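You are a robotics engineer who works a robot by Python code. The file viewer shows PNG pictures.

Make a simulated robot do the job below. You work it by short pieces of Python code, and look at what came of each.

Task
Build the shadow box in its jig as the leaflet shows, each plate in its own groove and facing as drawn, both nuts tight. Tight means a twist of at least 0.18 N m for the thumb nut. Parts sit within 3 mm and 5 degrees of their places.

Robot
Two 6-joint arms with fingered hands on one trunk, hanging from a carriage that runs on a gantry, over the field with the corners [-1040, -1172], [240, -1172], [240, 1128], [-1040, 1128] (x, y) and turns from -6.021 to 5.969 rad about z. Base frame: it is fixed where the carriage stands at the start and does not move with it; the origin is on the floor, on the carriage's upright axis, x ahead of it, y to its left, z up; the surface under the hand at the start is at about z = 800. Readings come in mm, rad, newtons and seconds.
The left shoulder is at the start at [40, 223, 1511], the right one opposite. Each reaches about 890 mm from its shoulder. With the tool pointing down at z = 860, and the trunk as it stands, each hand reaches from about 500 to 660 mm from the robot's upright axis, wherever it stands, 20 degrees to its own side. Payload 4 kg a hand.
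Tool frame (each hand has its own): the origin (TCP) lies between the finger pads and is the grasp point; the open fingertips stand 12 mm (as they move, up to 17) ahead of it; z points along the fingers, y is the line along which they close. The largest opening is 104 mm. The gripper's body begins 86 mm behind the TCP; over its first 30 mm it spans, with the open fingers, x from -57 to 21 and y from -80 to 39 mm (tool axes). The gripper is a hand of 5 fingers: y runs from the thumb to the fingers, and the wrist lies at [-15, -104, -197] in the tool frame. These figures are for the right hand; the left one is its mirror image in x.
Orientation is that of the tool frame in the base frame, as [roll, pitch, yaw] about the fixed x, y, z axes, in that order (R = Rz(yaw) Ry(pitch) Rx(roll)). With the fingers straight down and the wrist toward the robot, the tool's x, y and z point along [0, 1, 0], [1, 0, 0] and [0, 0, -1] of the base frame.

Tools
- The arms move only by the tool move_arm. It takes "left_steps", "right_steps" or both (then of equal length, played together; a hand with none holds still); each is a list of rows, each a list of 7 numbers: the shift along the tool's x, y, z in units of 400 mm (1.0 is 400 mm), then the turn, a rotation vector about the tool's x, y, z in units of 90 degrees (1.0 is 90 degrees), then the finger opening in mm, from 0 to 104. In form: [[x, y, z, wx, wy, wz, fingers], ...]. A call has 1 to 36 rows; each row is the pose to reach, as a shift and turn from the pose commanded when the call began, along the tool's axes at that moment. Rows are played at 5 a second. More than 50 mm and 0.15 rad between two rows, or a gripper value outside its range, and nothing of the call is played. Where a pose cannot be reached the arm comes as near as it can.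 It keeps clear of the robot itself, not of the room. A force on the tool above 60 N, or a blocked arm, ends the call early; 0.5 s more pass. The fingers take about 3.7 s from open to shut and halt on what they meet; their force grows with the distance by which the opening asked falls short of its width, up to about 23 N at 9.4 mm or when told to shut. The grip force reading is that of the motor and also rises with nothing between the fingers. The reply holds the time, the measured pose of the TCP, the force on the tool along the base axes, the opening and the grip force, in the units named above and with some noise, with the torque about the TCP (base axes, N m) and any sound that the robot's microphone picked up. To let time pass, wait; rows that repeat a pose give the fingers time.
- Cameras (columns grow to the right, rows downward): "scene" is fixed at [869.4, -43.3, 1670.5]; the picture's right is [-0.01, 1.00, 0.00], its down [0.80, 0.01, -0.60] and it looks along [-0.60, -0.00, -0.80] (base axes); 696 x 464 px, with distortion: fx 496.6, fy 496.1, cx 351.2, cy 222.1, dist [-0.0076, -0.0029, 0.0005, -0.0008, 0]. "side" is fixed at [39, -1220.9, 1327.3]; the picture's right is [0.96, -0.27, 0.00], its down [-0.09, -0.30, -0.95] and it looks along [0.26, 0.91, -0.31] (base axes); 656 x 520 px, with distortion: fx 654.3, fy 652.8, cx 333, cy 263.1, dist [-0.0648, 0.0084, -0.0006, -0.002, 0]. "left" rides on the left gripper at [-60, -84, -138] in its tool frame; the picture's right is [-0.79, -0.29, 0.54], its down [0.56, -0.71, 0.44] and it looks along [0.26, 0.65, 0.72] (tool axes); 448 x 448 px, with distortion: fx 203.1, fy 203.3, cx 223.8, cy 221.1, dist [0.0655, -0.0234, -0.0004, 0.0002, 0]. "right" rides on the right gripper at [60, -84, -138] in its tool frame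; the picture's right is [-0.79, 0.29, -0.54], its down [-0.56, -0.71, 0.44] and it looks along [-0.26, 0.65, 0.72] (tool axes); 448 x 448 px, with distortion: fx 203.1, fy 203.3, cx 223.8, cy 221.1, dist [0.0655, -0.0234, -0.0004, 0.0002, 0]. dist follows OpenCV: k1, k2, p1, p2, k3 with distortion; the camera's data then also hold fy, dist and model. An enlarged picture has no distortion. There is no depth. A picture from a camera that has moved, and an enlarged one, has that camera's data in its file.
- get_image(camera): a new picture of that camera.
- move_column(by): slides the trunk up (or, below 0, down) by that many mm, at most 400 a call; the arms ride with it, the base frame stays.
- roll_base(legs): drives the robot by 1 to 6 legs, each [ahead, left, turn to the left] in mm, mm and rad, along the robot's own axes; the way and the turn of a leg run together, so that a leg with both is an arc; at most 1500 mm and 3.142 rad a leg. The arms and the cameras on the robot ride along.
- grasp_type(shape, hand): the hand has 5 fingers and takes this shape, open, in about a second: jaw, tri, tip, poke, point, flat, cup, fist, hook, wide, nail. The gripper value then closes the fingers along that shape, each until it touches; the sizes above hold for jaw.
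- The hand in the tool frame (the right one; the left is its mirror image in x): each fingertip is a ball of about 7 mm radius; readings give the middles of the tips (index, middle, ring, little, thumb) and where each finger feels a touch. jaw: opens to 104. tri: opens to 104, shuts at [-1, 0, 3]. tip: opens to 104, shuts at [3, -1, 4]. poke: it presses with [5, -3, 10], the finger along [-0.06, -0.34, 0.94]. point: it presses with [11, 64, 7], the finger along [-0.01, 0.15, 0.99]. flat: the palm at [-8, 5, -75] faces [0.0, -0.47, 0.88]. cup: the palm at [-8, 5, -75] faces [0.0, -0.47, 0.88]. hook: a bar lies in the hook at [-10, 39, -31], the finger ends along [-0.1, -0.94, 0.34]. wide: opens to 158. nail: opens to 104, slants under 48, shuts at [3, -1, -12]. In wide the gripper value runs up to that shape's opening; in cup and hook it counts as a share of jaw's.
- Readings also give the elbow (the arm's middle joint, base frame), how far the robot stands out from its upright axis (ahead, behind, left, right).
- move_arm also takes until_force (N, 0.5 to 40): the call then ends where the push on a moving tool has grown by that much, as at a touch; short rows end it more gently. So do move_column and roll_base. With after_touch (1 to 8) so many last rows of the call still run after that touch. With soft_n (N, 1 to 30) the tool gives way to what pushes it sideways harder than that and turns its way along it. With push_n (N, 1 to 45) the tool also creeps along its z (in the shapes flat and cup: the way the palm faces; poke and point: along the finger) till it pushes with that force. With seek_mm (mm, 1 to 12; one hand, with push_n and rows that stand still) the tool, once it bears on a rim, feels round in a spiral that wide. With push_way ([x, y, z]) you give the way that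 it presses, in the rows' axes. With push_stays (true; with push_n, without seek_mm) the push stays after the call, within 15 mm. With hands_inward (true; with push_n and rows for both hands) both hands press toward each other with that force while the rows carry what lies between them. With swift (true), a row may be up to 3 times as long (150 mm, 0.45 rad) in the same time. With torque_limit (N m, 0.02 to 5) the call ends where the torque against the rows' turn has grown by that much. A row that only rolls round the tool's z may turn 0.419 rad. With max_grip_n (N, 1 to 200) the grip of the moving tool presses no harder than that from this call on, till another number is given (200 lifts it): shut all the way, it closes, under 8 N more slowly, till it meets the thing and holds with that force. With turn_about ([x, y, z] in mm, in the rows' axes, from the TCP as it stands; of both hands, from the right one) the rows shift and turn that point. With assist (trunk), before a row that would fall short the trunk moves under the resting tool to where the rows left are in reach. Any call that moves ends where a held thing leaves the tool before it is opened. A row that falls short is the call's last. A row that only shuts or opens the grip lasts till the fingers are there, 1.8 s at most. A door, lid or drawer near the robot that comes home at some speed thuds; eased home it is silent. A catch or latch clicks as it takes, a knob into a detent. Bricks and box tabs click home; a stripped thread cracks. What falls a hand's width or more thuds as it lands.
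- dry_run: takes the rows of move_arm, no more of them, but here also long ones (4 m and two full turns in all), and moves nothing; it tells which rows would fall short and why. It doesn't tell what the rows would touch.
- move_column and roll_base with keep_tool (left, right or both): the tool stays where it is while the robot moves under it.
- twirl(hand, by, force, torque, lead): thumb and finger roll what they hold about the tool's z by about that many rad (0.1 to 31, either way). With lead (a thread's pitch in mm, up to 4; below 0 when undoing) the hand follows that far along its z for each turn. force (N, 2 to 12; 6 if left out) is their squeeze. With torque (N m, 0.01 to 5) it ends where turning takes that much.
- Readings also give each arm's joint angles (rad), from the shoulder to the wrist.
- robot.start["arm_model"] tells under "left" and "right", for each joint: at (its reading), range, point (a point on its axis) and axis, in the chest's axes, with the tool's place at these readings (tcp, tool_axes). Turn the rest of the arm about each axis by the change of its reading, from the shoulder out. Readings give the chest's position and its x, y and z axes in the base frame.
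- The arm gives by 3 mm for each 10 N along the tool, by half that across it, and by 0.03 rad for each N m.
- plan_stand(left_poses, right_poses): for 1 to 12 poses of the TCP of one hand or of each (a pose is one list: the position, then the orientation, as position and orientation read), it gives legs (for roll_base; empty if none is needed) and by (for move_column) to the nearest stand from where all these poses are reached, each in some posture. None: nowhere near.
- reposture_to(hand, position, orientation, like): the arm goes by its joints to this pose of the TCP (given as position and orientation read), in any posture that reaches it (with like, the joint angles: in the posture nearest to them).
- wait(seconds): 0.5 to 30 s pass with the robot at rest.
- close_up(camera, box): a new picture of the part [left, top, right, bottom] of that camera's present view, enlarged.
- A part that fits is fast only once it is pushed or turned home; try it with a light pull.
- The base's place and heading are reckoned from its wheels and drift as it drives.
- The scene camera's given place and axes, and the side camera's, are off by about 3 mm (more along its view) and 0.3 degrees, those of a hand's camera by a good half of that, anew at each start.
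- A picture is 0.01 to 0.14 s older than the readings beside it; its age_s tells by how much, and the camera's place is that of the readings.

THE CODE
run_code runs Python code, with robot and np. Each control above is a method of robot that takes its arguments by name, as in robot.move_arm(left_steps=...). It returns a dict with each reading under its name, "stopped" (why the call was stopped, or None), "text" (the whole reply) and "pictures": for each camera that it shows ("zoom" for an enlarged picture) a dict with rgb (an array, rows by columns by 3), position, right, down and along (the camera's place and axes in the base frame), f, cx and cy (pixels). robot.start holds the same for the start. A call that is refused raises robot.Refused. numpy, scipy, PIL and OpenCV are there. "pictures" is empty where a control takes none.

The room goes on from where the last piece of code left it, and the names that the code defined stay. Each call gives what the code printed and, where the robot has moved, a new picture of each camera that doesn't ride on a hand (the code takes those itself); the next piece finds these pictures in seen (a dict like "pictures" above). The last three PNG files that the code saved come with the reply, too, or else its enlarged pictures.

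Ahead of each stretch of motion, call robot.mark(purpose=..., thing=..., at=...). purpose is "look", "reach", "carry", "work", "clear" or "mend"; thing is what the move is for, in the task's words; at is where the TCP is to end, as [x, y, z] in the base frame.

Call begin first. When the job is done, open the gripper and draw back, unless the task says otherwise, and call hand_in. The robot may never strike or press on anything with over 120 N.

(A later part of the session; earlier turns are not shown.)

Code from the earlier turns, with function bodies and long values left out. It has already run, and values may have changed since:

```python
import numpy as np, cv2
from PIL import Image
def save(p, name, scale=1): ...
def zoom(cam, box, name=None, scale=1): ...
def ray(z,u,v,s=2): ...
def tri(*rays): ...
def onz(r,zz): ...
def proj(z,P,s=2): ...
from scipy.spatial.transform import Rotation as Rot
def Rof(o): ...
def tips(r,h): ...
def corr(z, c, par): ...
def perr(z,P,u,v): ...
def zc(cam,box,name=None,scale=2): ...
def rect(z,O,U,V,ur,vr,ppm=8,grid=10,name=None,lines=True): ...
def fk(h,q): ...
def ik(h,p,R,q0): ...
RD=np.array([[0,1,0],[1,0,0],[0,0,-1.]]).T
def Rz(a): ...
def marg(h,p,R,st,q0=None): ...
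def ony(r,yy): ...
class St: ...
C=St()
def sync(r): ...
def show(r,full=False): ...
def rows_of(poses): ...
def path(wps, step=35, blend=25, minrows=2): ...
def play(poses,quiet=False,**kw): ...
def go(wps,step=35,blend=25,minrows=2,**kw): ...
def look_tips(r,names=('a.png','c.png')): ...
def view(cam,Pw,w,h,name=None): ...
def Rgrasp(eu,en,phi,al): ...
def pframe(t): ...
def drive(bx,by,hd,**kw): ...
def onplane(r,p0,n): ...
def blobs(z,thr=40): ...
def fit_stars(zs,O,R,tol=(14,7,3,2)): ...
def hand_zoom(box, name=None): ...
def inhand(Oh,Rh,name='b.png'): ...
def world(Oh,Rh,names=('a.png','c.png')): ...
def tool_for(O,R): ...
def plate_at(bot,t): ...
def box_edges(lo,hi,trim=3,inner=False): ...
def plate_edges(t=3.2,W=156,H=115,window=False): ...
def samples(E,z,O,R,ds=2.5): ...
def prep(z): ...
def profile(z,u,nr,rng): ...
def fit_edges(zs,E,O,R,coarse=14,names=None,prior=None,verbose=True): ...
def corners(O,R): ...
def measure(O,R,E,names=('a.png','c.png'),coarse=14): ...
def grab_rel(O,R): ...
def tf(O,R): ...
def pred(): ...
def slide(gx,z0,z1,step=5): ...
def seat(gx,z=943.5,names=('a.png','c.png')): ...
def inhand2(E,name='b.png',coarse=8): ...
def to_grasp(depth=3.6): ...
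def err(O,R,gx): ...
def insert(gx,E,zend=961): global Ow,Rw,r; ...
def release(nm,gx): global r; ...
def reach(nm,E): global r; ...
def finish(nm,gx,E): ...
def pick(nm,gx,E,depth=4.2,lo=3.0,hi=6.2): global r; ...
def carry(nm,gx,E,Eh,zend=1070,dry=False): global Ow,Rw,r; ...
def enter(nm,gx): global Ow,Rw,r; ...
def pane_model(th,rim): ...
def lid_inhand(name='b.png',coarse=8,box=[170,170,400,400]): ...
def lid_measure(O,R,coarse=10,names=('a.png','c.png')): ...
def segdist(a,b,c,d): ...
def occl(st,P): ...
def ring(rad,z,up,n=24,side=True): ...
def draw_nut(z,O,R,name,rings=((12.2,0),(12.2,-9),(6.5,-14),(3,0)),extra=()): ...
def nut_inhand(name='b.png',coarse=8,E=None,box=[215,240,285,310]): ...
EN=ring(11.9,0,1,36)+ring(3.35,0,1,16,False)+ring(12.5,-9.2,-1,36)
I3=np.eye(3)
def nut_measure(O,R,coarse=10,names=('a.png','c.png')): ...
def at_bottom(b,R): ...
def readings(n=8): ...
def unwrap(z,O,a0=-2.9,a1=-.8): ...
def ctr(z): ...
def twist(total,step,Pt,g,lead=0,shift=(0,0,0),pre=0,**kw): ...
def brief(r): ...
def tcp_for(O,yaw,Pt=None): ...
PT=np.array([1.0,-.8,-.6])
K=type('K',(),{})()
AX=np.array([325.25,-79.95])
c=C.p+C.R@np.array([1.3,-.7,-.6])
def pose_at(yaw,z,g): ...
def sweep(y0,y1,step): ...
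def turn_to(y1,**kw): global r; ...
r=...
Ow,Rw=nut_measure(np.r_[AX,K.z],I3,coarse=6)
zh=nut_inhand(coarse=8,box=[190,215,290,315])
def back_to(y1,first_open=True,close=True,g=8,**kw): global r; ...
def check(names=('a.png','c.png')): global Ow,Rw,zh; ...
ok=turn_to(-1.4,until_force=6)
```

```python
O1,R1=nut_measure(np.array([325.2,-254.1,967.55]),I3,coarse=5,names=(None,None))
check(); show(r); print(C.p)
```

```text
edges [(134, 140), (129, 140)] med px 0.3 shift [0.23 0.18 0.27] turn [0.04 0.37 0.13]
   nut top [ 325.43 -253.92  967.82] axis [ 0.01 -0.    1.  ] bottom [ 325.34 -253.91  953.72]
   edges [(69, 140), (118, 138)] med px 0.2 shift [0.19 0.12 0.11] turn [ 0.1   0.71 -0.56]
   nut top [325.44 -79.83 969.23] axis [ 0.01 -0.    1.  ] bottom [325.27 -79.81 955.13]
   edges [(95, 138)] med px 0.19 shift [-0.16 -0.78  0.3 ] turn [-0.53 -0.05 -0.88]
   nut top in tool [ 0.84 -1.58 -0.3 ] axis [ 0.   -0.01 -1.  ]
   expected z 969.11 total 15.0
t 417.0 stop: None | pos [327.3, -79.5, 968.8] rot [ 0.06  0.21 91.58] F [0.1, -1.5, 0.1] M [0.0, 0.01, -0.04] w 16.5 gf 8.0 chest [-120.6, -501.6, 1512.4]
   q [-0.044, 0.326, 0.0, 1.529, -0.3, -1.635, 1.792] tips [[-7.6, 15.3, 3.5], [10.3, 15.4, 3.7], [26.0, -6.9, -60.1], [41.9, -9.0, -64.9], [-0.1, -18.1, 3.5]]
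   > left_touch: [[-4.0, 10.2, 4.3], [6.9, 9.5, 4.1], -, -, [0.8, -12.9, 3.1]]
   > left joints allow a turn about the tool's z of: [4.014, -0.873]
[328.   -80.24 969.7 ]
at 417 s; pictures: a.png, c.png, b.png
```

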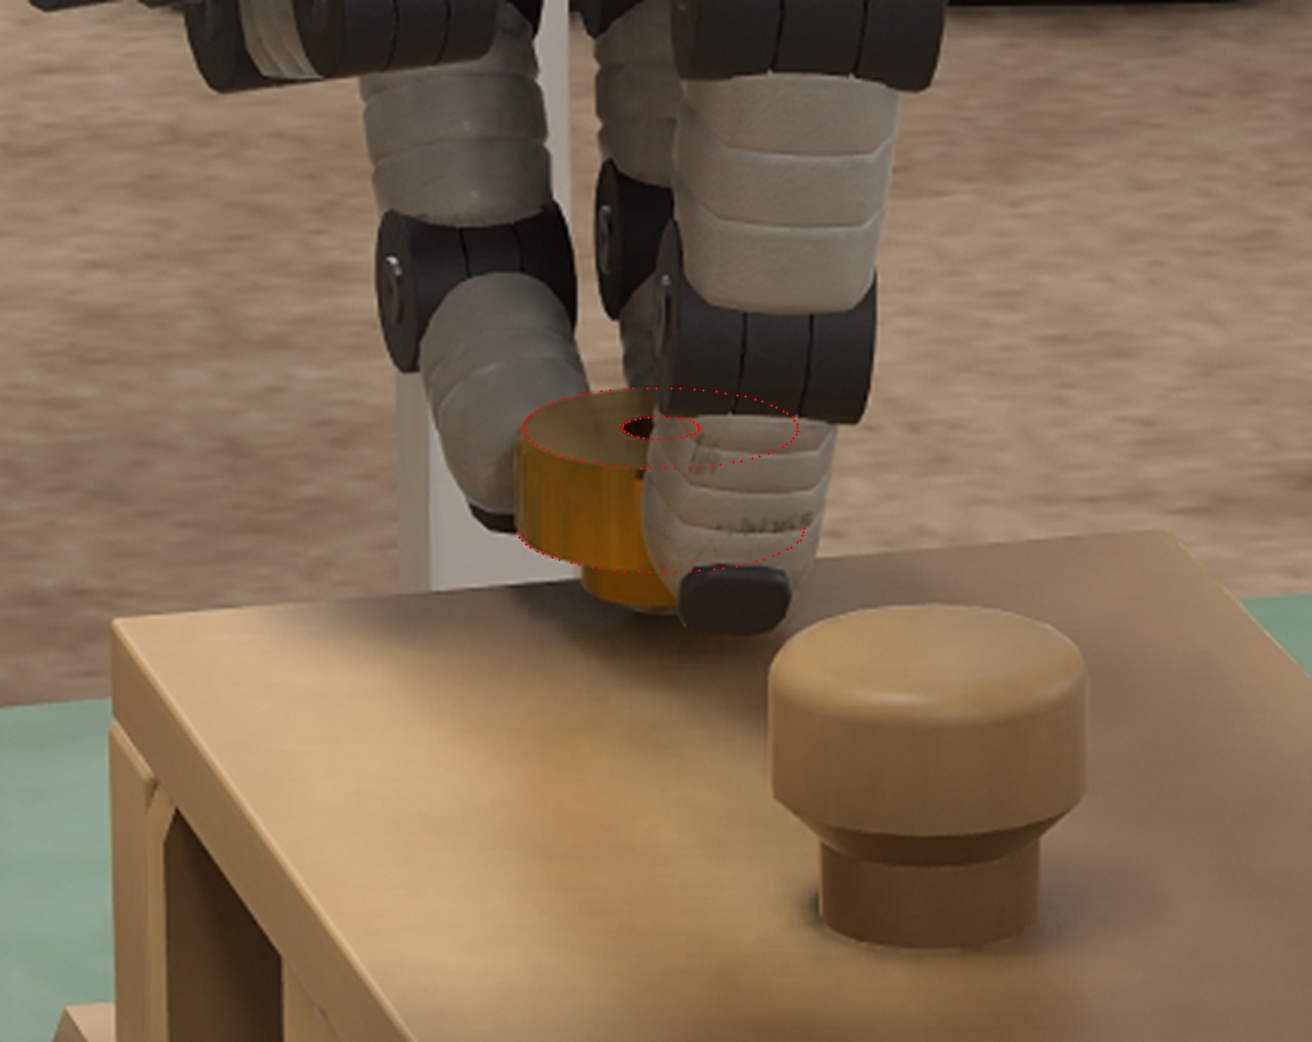

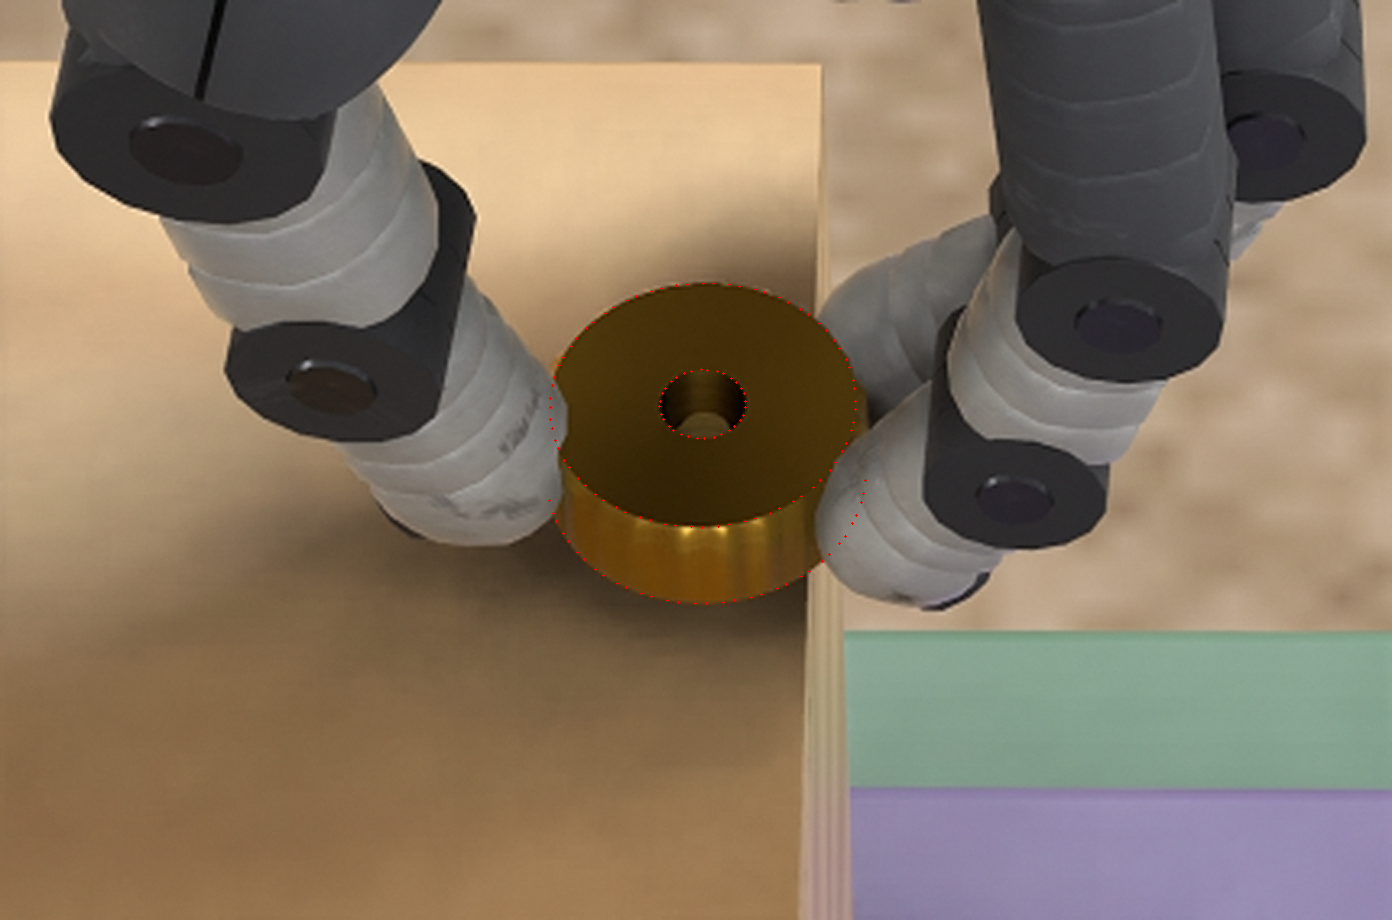

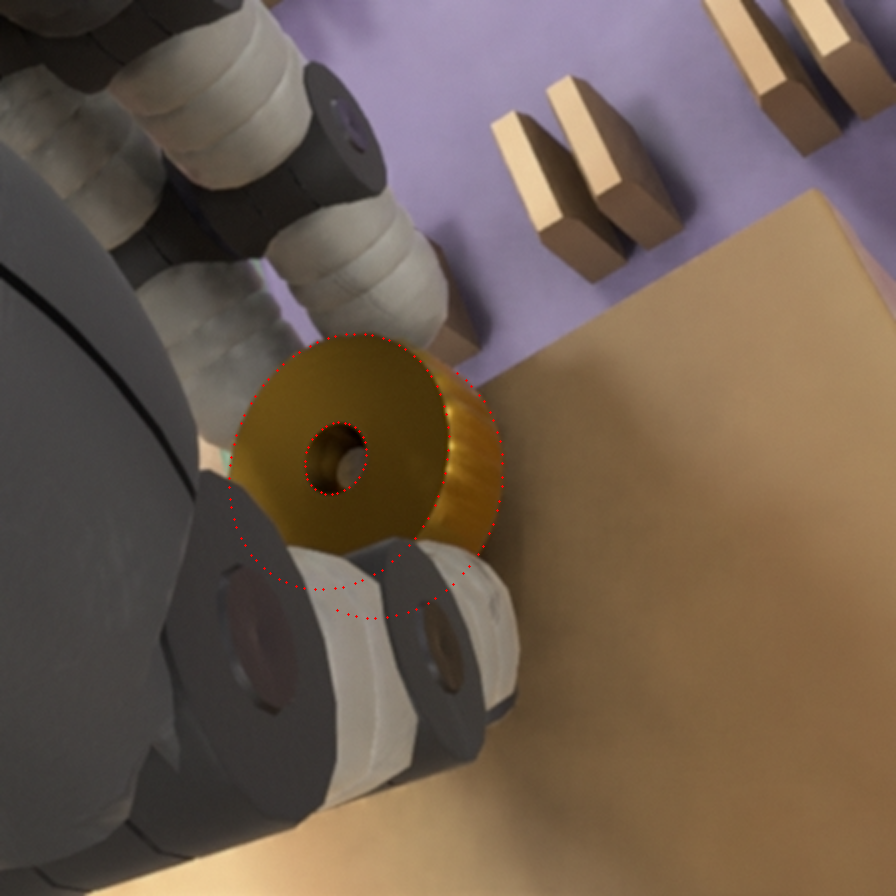

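```python
K.off[1.6]=K.off[1.6]+[0,-.35,-.2]; K.off[-1.4]=K.off[-1.4]+[.3,0,0]
for i in range(3):
    ok=turn_to(-1.4,**({'until_force':6} if i<2 else {'torque_limit':.07}))
    if not ok or r['left_moment'][2]>.08: break
    back_to(1.6); assert 14<r['left_width']<24 and np.linalg.norm(r['left_force'])<5
check(); print(K.yaw)
```

```text
t 421.9 None F_tool [0.4 2.1 0. ] M [0.01, -0.03, 0.0] w 16.1 gf 8.1 tips [[-7.0, 15.9, 3.8], [9.7, 16.3, 3.7], [-0.4, -16.5, 3.2]] []
t 427.2 None F_tool [-0.2 -1.6  0.1] M [-0.01, 0.01, 0.04] w 16.7 gf 8.0 tips [[-6.8, 14.5, 4.4], [9.8, 15.6, 3.1], [0.0, -18.4, 2.4]] []
t 432.0 None F_tool [-0.1  1.5 -0.3] M [-0.03, -0.01, 0.03] w 17.1 gf 8.0 tips [[-8.0, 15.8, 5.8], [10.9, 15.8, 4.3], [0.5, -17.2, 3.2]] []
t 437.3 None F_tool [-0.7 -0.4 -0.2] M [0.02, 0.0, -0.02] w 19.9 gf 8.4 tips [[-6.5, 15.4, 4.1], [10.4, 14.7, 4.7], [-0.2, -18.1, 3.0]] []
t 442.2 None F_tool [ 0.9  1.8 -1.2] M [-0.04, -0.03, 0.03] w 17.8 gf 5.1 tips [[-6.6, 16.6, 4.3], [10.4, 14.7, 4.7], [-0.2, -18.1, 3.0]] []
t 447.5 None F_tool [-0.9 -0.6  0.6] M [0.02, -0.01, -0.02] w 18.5 gf 8.1 tips [[-7.1, 15.1, 4.1], [10.4, 14.7, 4.7], [-0.2, -18.1, 3.0]] []
   edges [(81, 138), (114, 138)] med px 0.22 shift [0.25 0.12 0.14] turn [0.04 0.72 0.4 ]
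   nut top [325.5  -79.83 967.82] axis [ 0.01 -0.    1.  ] bottom [325.32 -79.82 953.72]
   edges [(94, 138)] med px 0.16 shift [-0.52 -0.35  0.11] turn [-0.31  0.13  0.11]
   nut top in tool [ 0.48 -1.15 -0.49] axis [-0.   -0.01 -1.  ]
   expected z 967.68 total 24.0
1.6
at 447 s; pictures: scene, side, a.png, c.png, b.png
```

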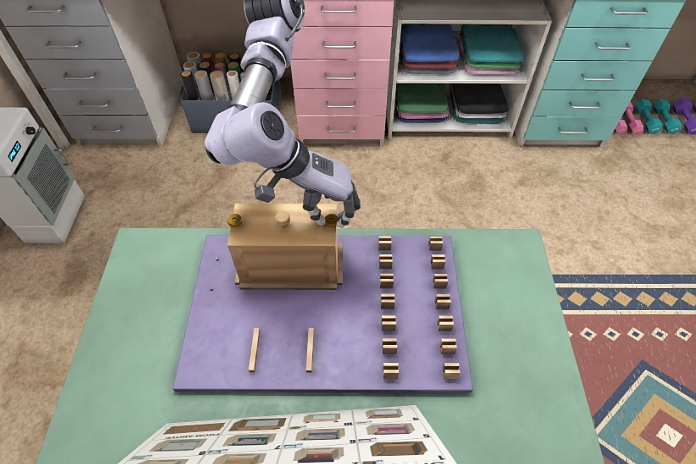

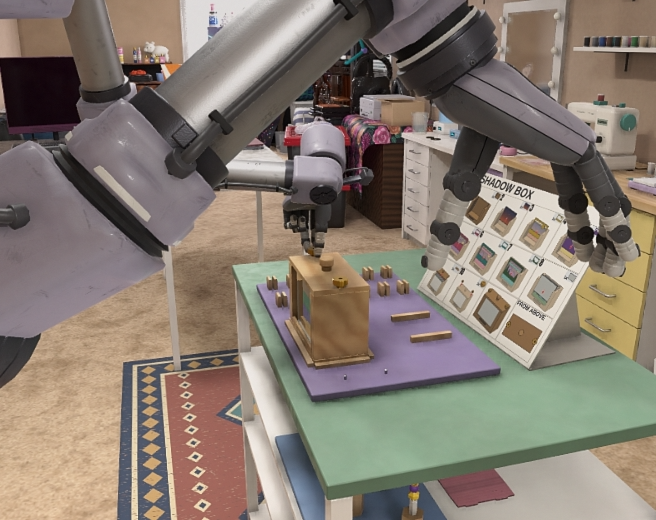

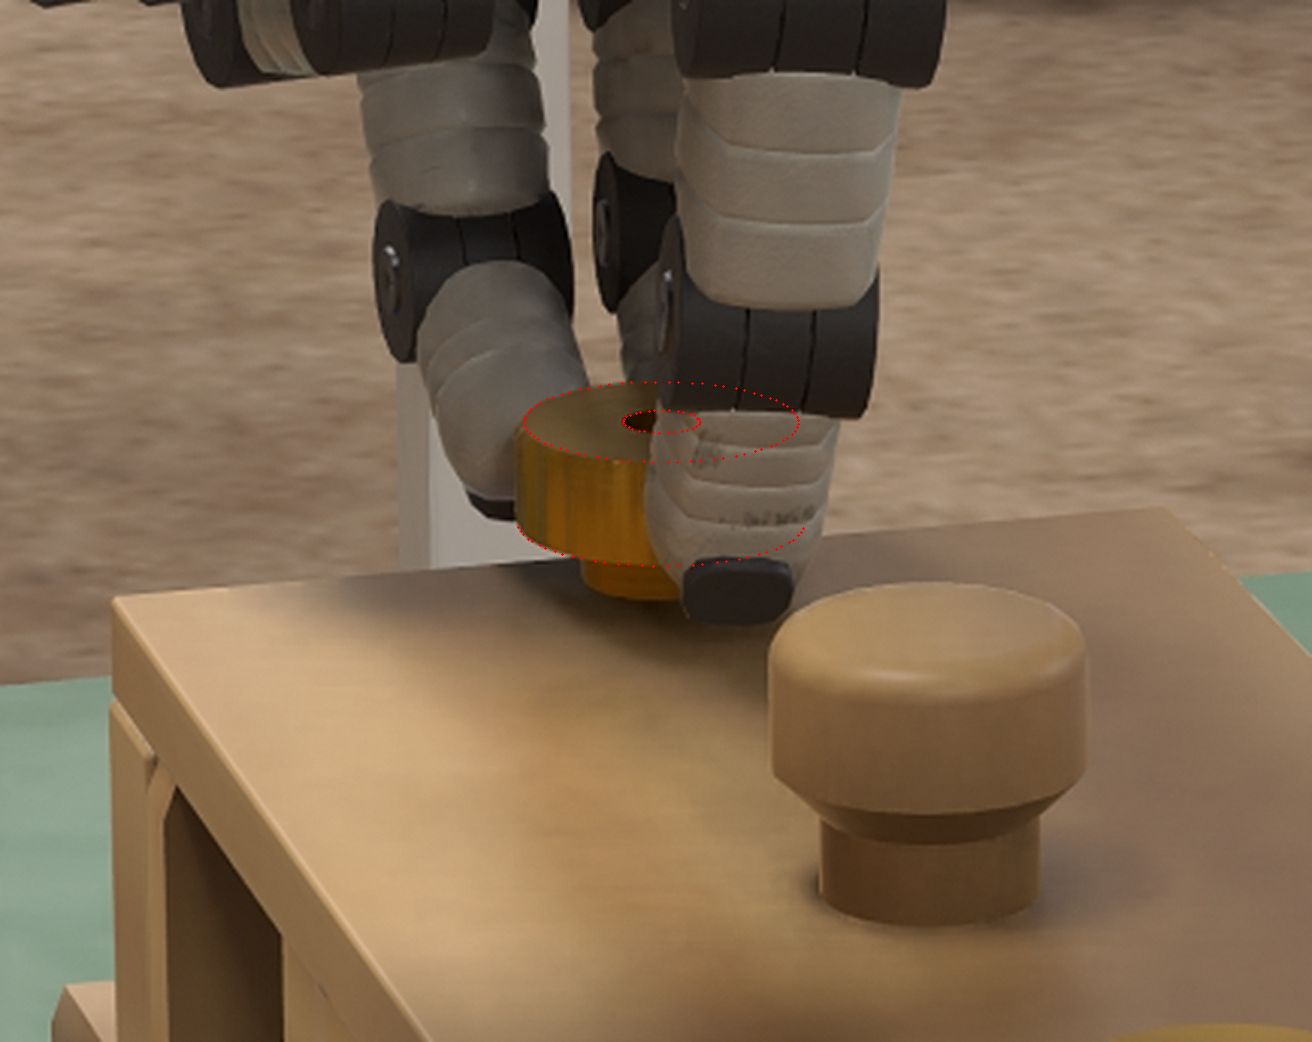

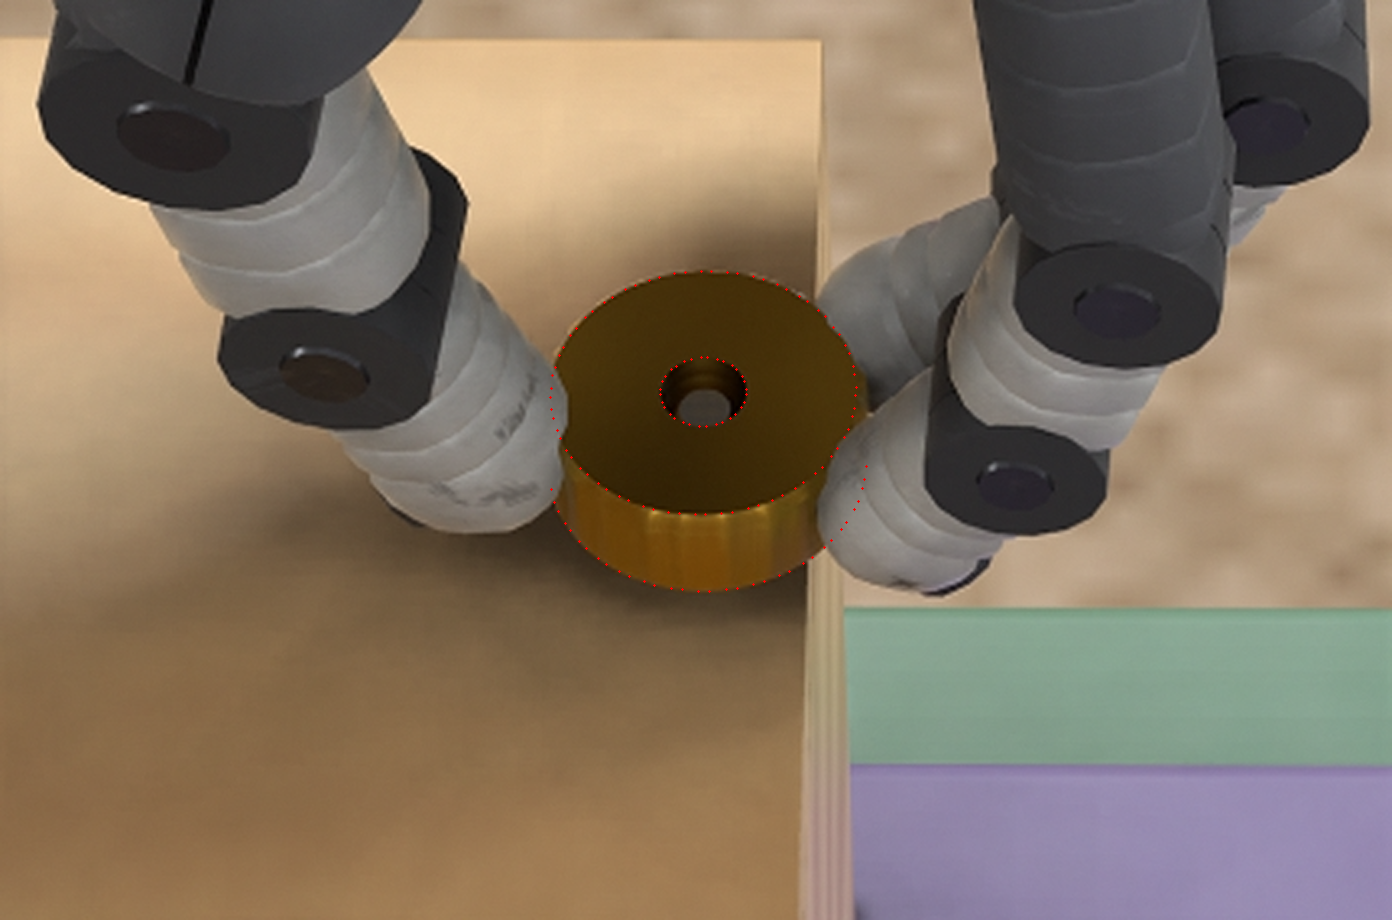

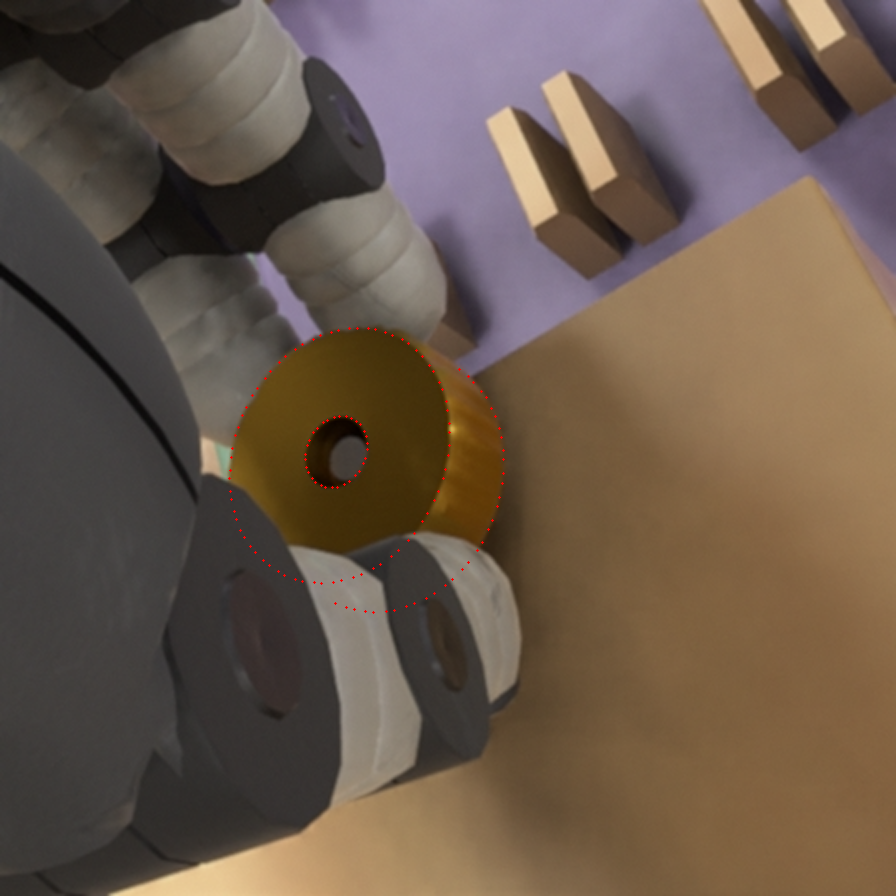

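```python
def turn_slow(y1,step,g,**kw):
    global r
    ps=[pose_at(y,K.z-(K.yaw-y)/2/np.pi,g) for y in sweep(K.yaw,y1,step)]
    r=play(ps,quiet=True,**kw); brief(r)
    ye=y1 if r['stopped'] is None else Rot.from_matrix(C.R@RD.T).as_rotvec()[2]
    K.tot+=K.yaw-ye; K.z-=(K.yaw-ye)/2/np.pi; K.yaw=ye; print('yaw',round(ye,3))
    return r['stopped'] is None
turn_slow(-.8,.08,0,torque_limit=.1,max_grip_n=16)
check()
```

```text
t 454.4 None F_tool [-1.5  0.9  0.3] M [-0.01, -0.01, 0.06] w 17.6 gf 16.2 tips [[-7.1, 15.1, 4.1], [10.1, 15.5, 2.9], [-0.2, -17.1, 2.9]] []
yaw -0.8
   edges [(90, 138), (29, 138)] med px 0.3 shift [0.23 0.02 0.24] turn [ 0.34 -0.19  0.46]
   nut top [325.48 -79.93 967.54] axis [-0.   -0.01  1.  ] bottom [325.53 -79.85 953.44]
   edges [(87, 138)] med px 0.21 shift [-1.01  0.03 -0.01] turn [-0.54  0.73  1.91]
   nut top in tool [-0.01 -0.77 -0.61] axis [-0.01 -0.01 -1.  ]
   expected z 967.3 total 26.4
at 454 s; pictures: scene, side, a.png, c.png, b.png
```

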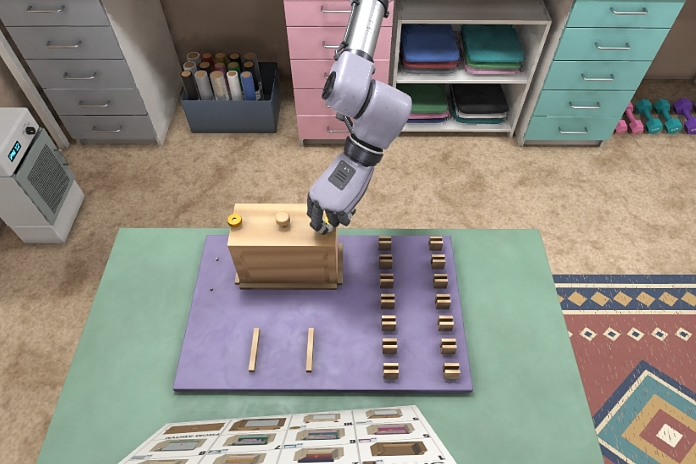

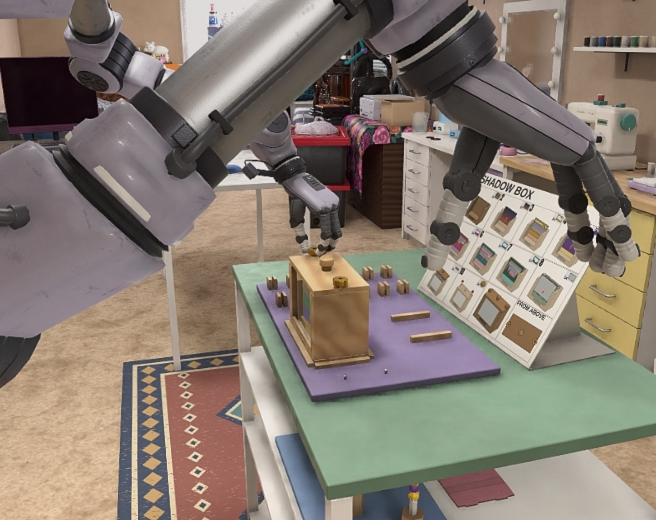

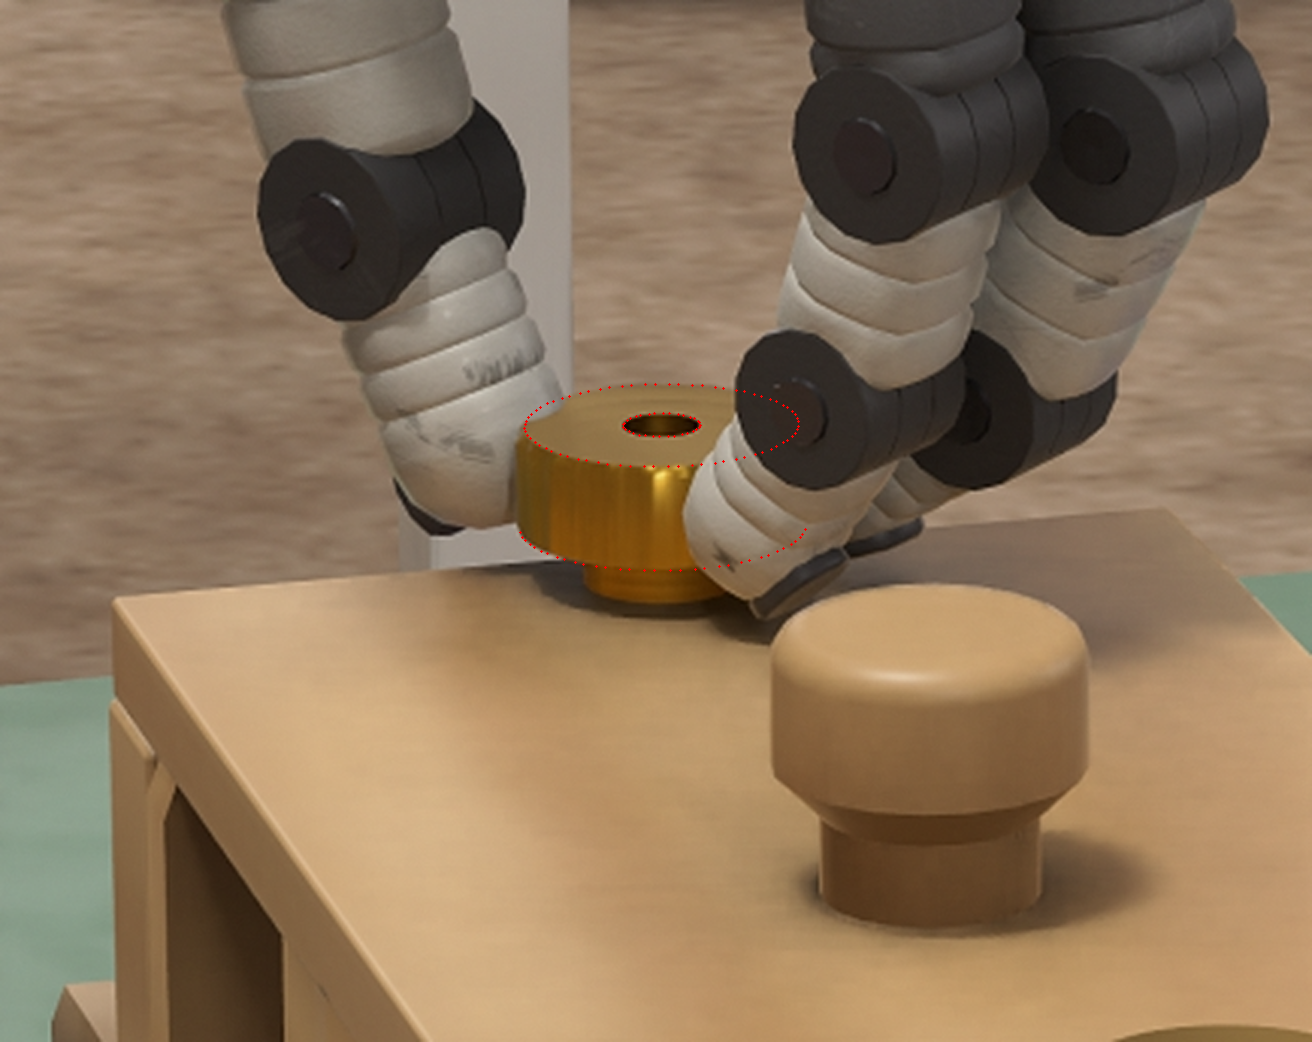

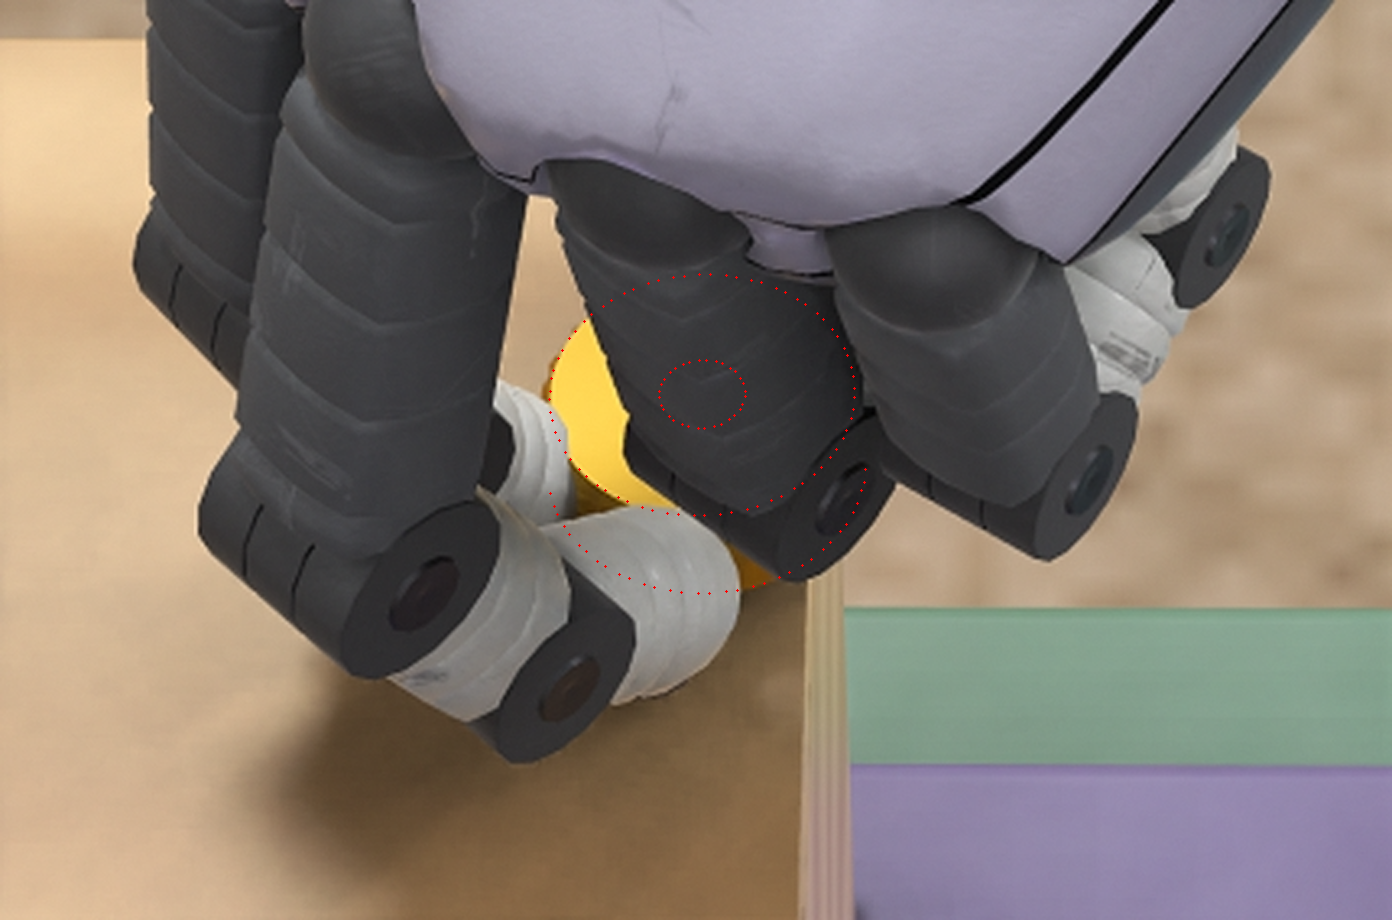

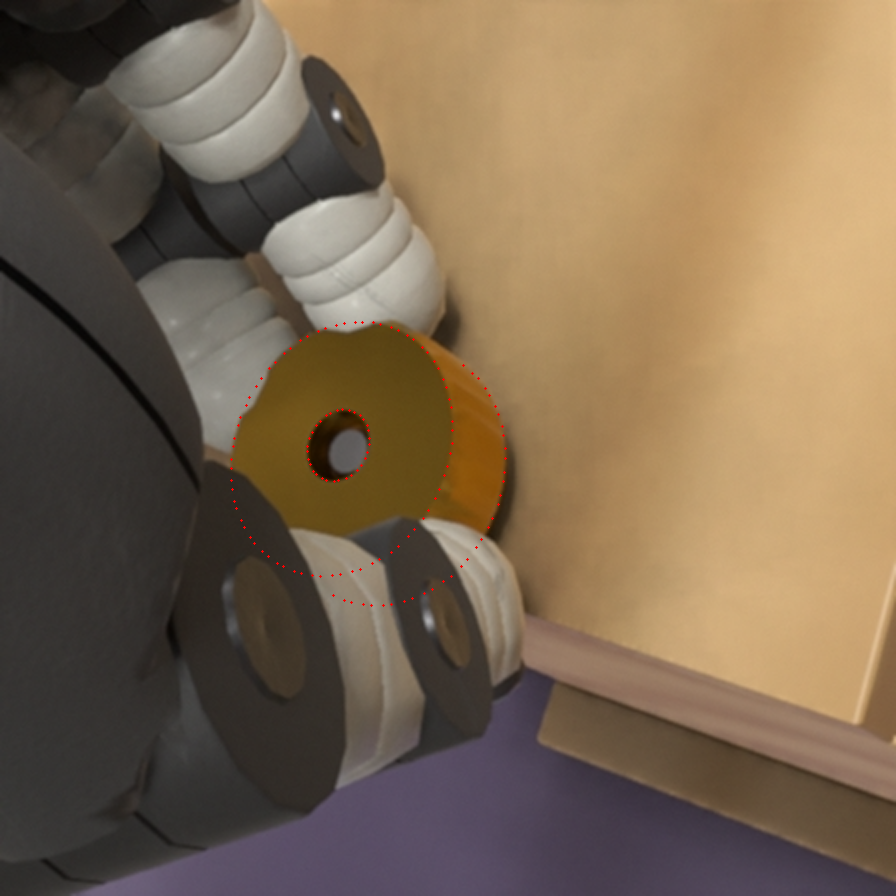

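```python
def strip():
    z_=view('side',np.r_[AX,960.5],15,12); O,R=fit_edges([z_],EN,np.array([325.45,-79.9,967.5]),I3,4,None,verbose=False); return unwrap(z_,O,-3.2,-1.1)
V=[strip()]
turn_slow(-1.2,.04,0,torque_limit=.17,max_grip_n=200); V.append(strip())
check(names=('a.png',None)); Image.fromarray(np.vstack(V)).save('c.png')
```

```text
t 456.9 None F_tool [-1.   2.5 -0.2] M [0.01, 0.01, 0.13] w 15.6 gf 22.8 tips [[-7.1, 15.1, 4.1], [10.3, 13.7, 3.1], [-0.2, -17.1, 2.9]] []
yaw -1.2
   edges [(54, 140), (14, 138)] med px 0.26 shift [ 0.1  -0.18  0.39] turn [ 0.31 -0.53 -0.39]
   nut top [325.35 -80.13 967.63] axis [-0.01 -0.01  1.  ] bottom [325.48 -80.05 953.53]
   edges [(83, 138)] med px 0.22 shift [-0.93  0.32  0.19] turn [-0.18  1.13  0.3 ]
   nut top in tool [ 0.07 -0.48 -0.41] axis [-0.02 -0.   -1.  ]
   expected z 967.23 total 26.8
at 457 s; pictures: scene, side, a.png, b.png, c.png
```

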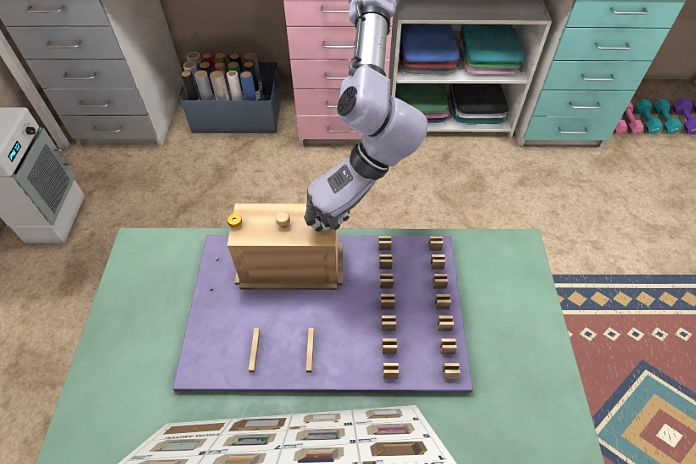

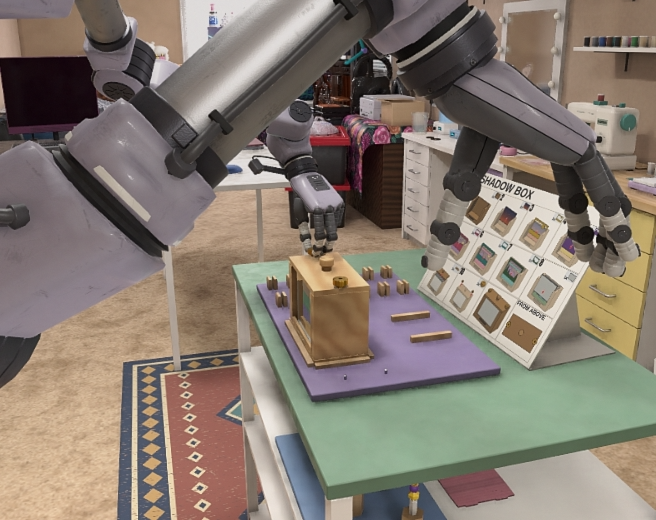

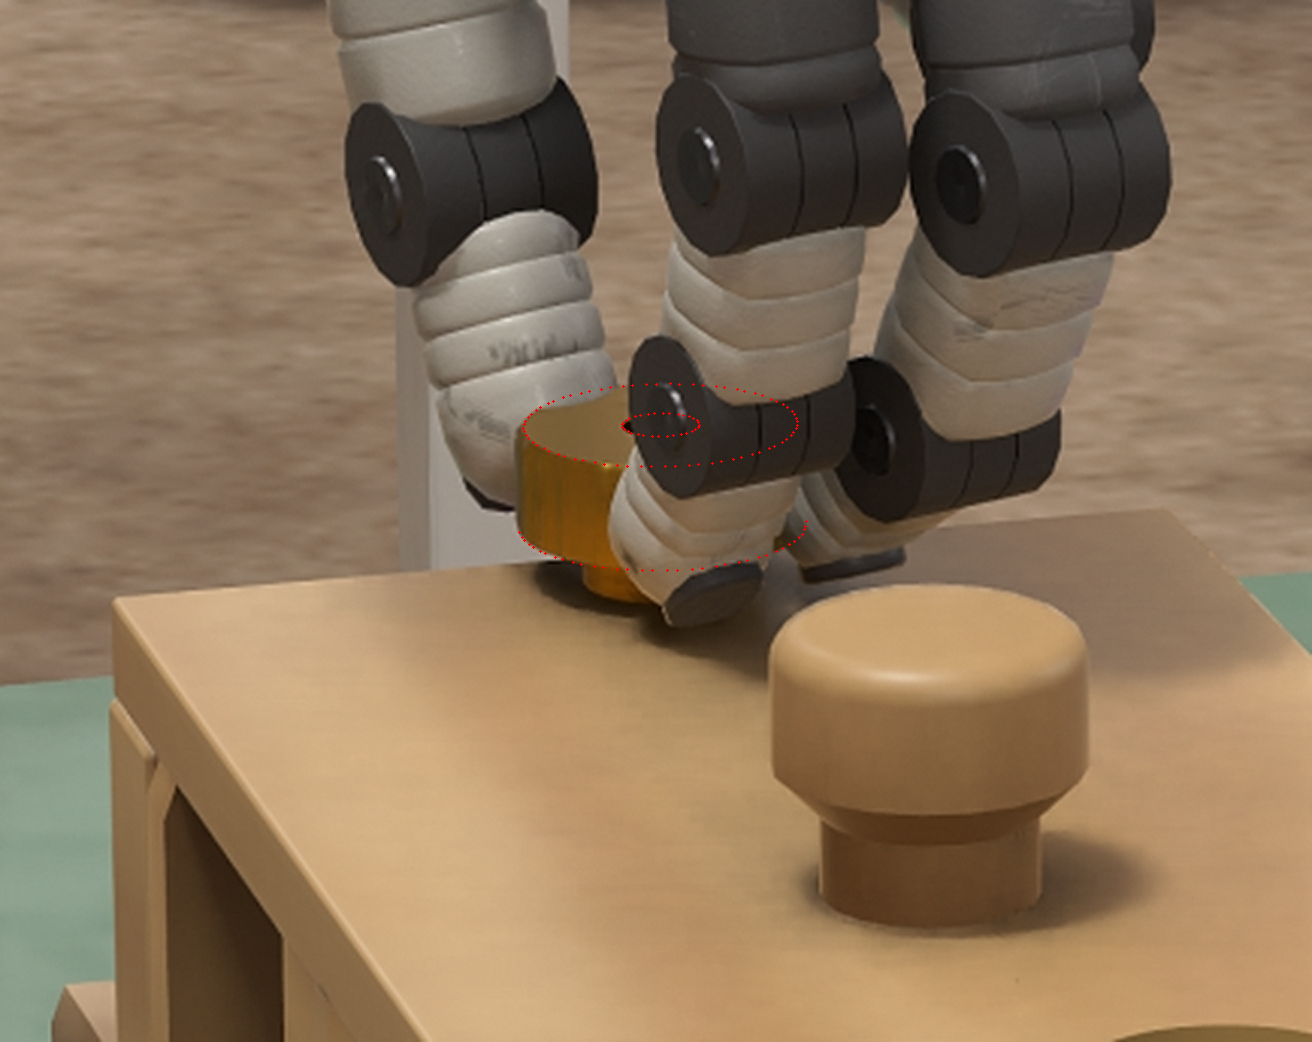

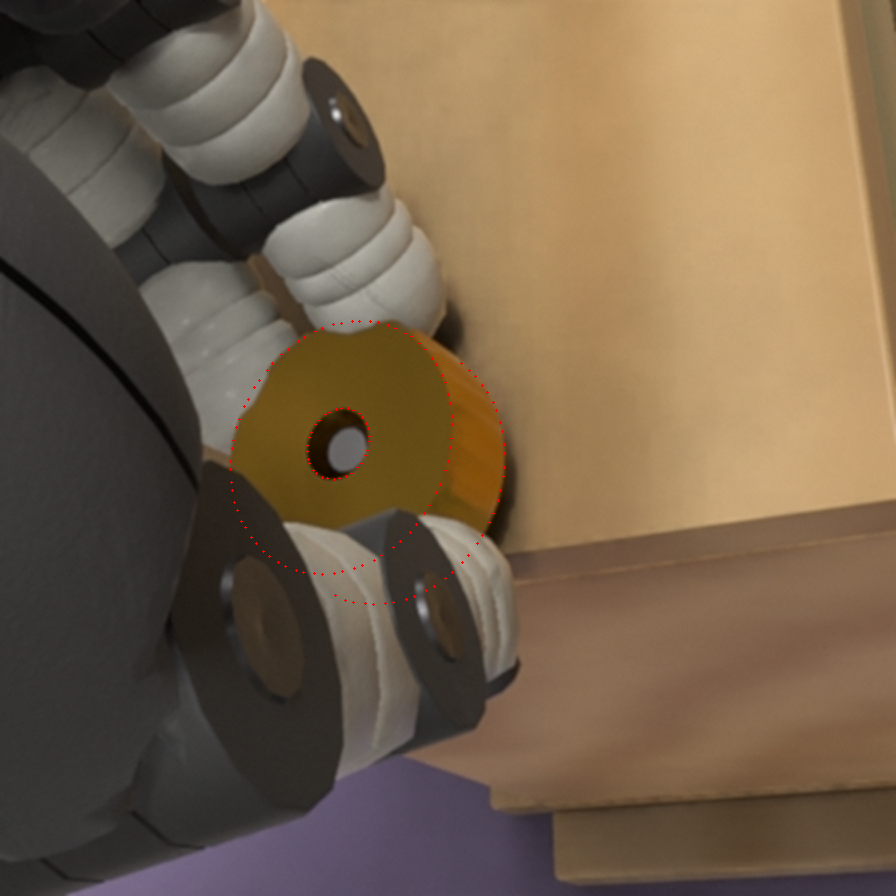

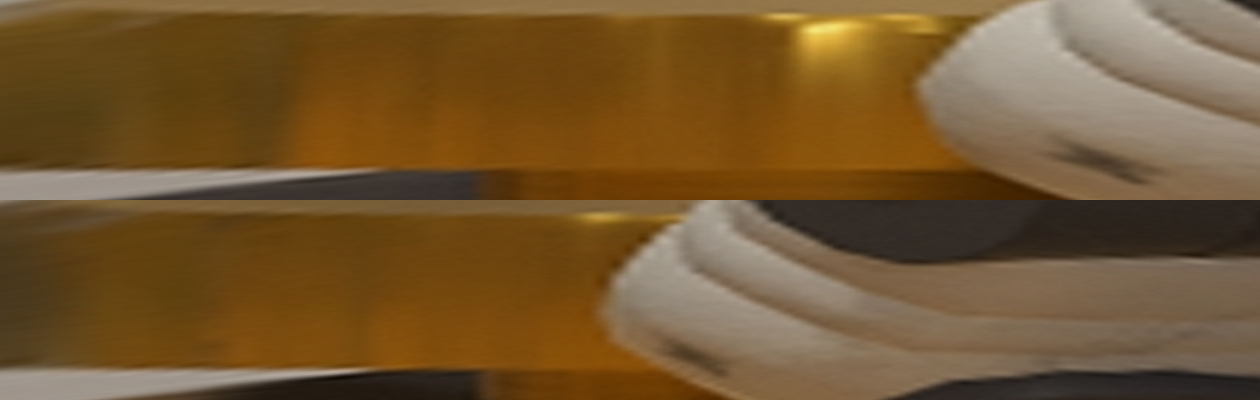

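```python
zh0=zh
turn_slow(-1.6,.035,0,torque_limit=.12); V.append(strip())
check(names=('a.png',None)); Image.fromarray(np.vstack(V)).save('c.png')
```

```text
t 460.8 stopped in row 12 (left hand): the torque grew by the amount asked; the commanded pose is now the measured one F_tool [-0.   0.7 -0.5] M [-0.02, -0.01, 0.23] w 15.5 gf 23.1 tips [[-7.1, 15.1, 4.1], [9.6, 14.7, 4.3], [-0.9, -16.2, 3.2]] []
yaw -1.524
   edges [(44, 140), (35, 138)] med px 0.37 shift [-0.26  0.27  0.23] turn [-0.54 -0.2  -2.03]
   nut top [324.99 -79.68 967.41] axis [-0.    0.01  1.  ] bottom [325.03 -79.81 953.31]
   edges [(84, 138)] med px 0.22 shift [-1.07  0.53  0.13] turn [ 0.    0.97 -0.71]
   nut top in tool [-0.07 -0.27 -0.47] axis [-0.02  0.   -1.  ]
   expected z 967.18 total 27.12
at 461 s; pictures: scene, side, a.png, b.png, c.png
```

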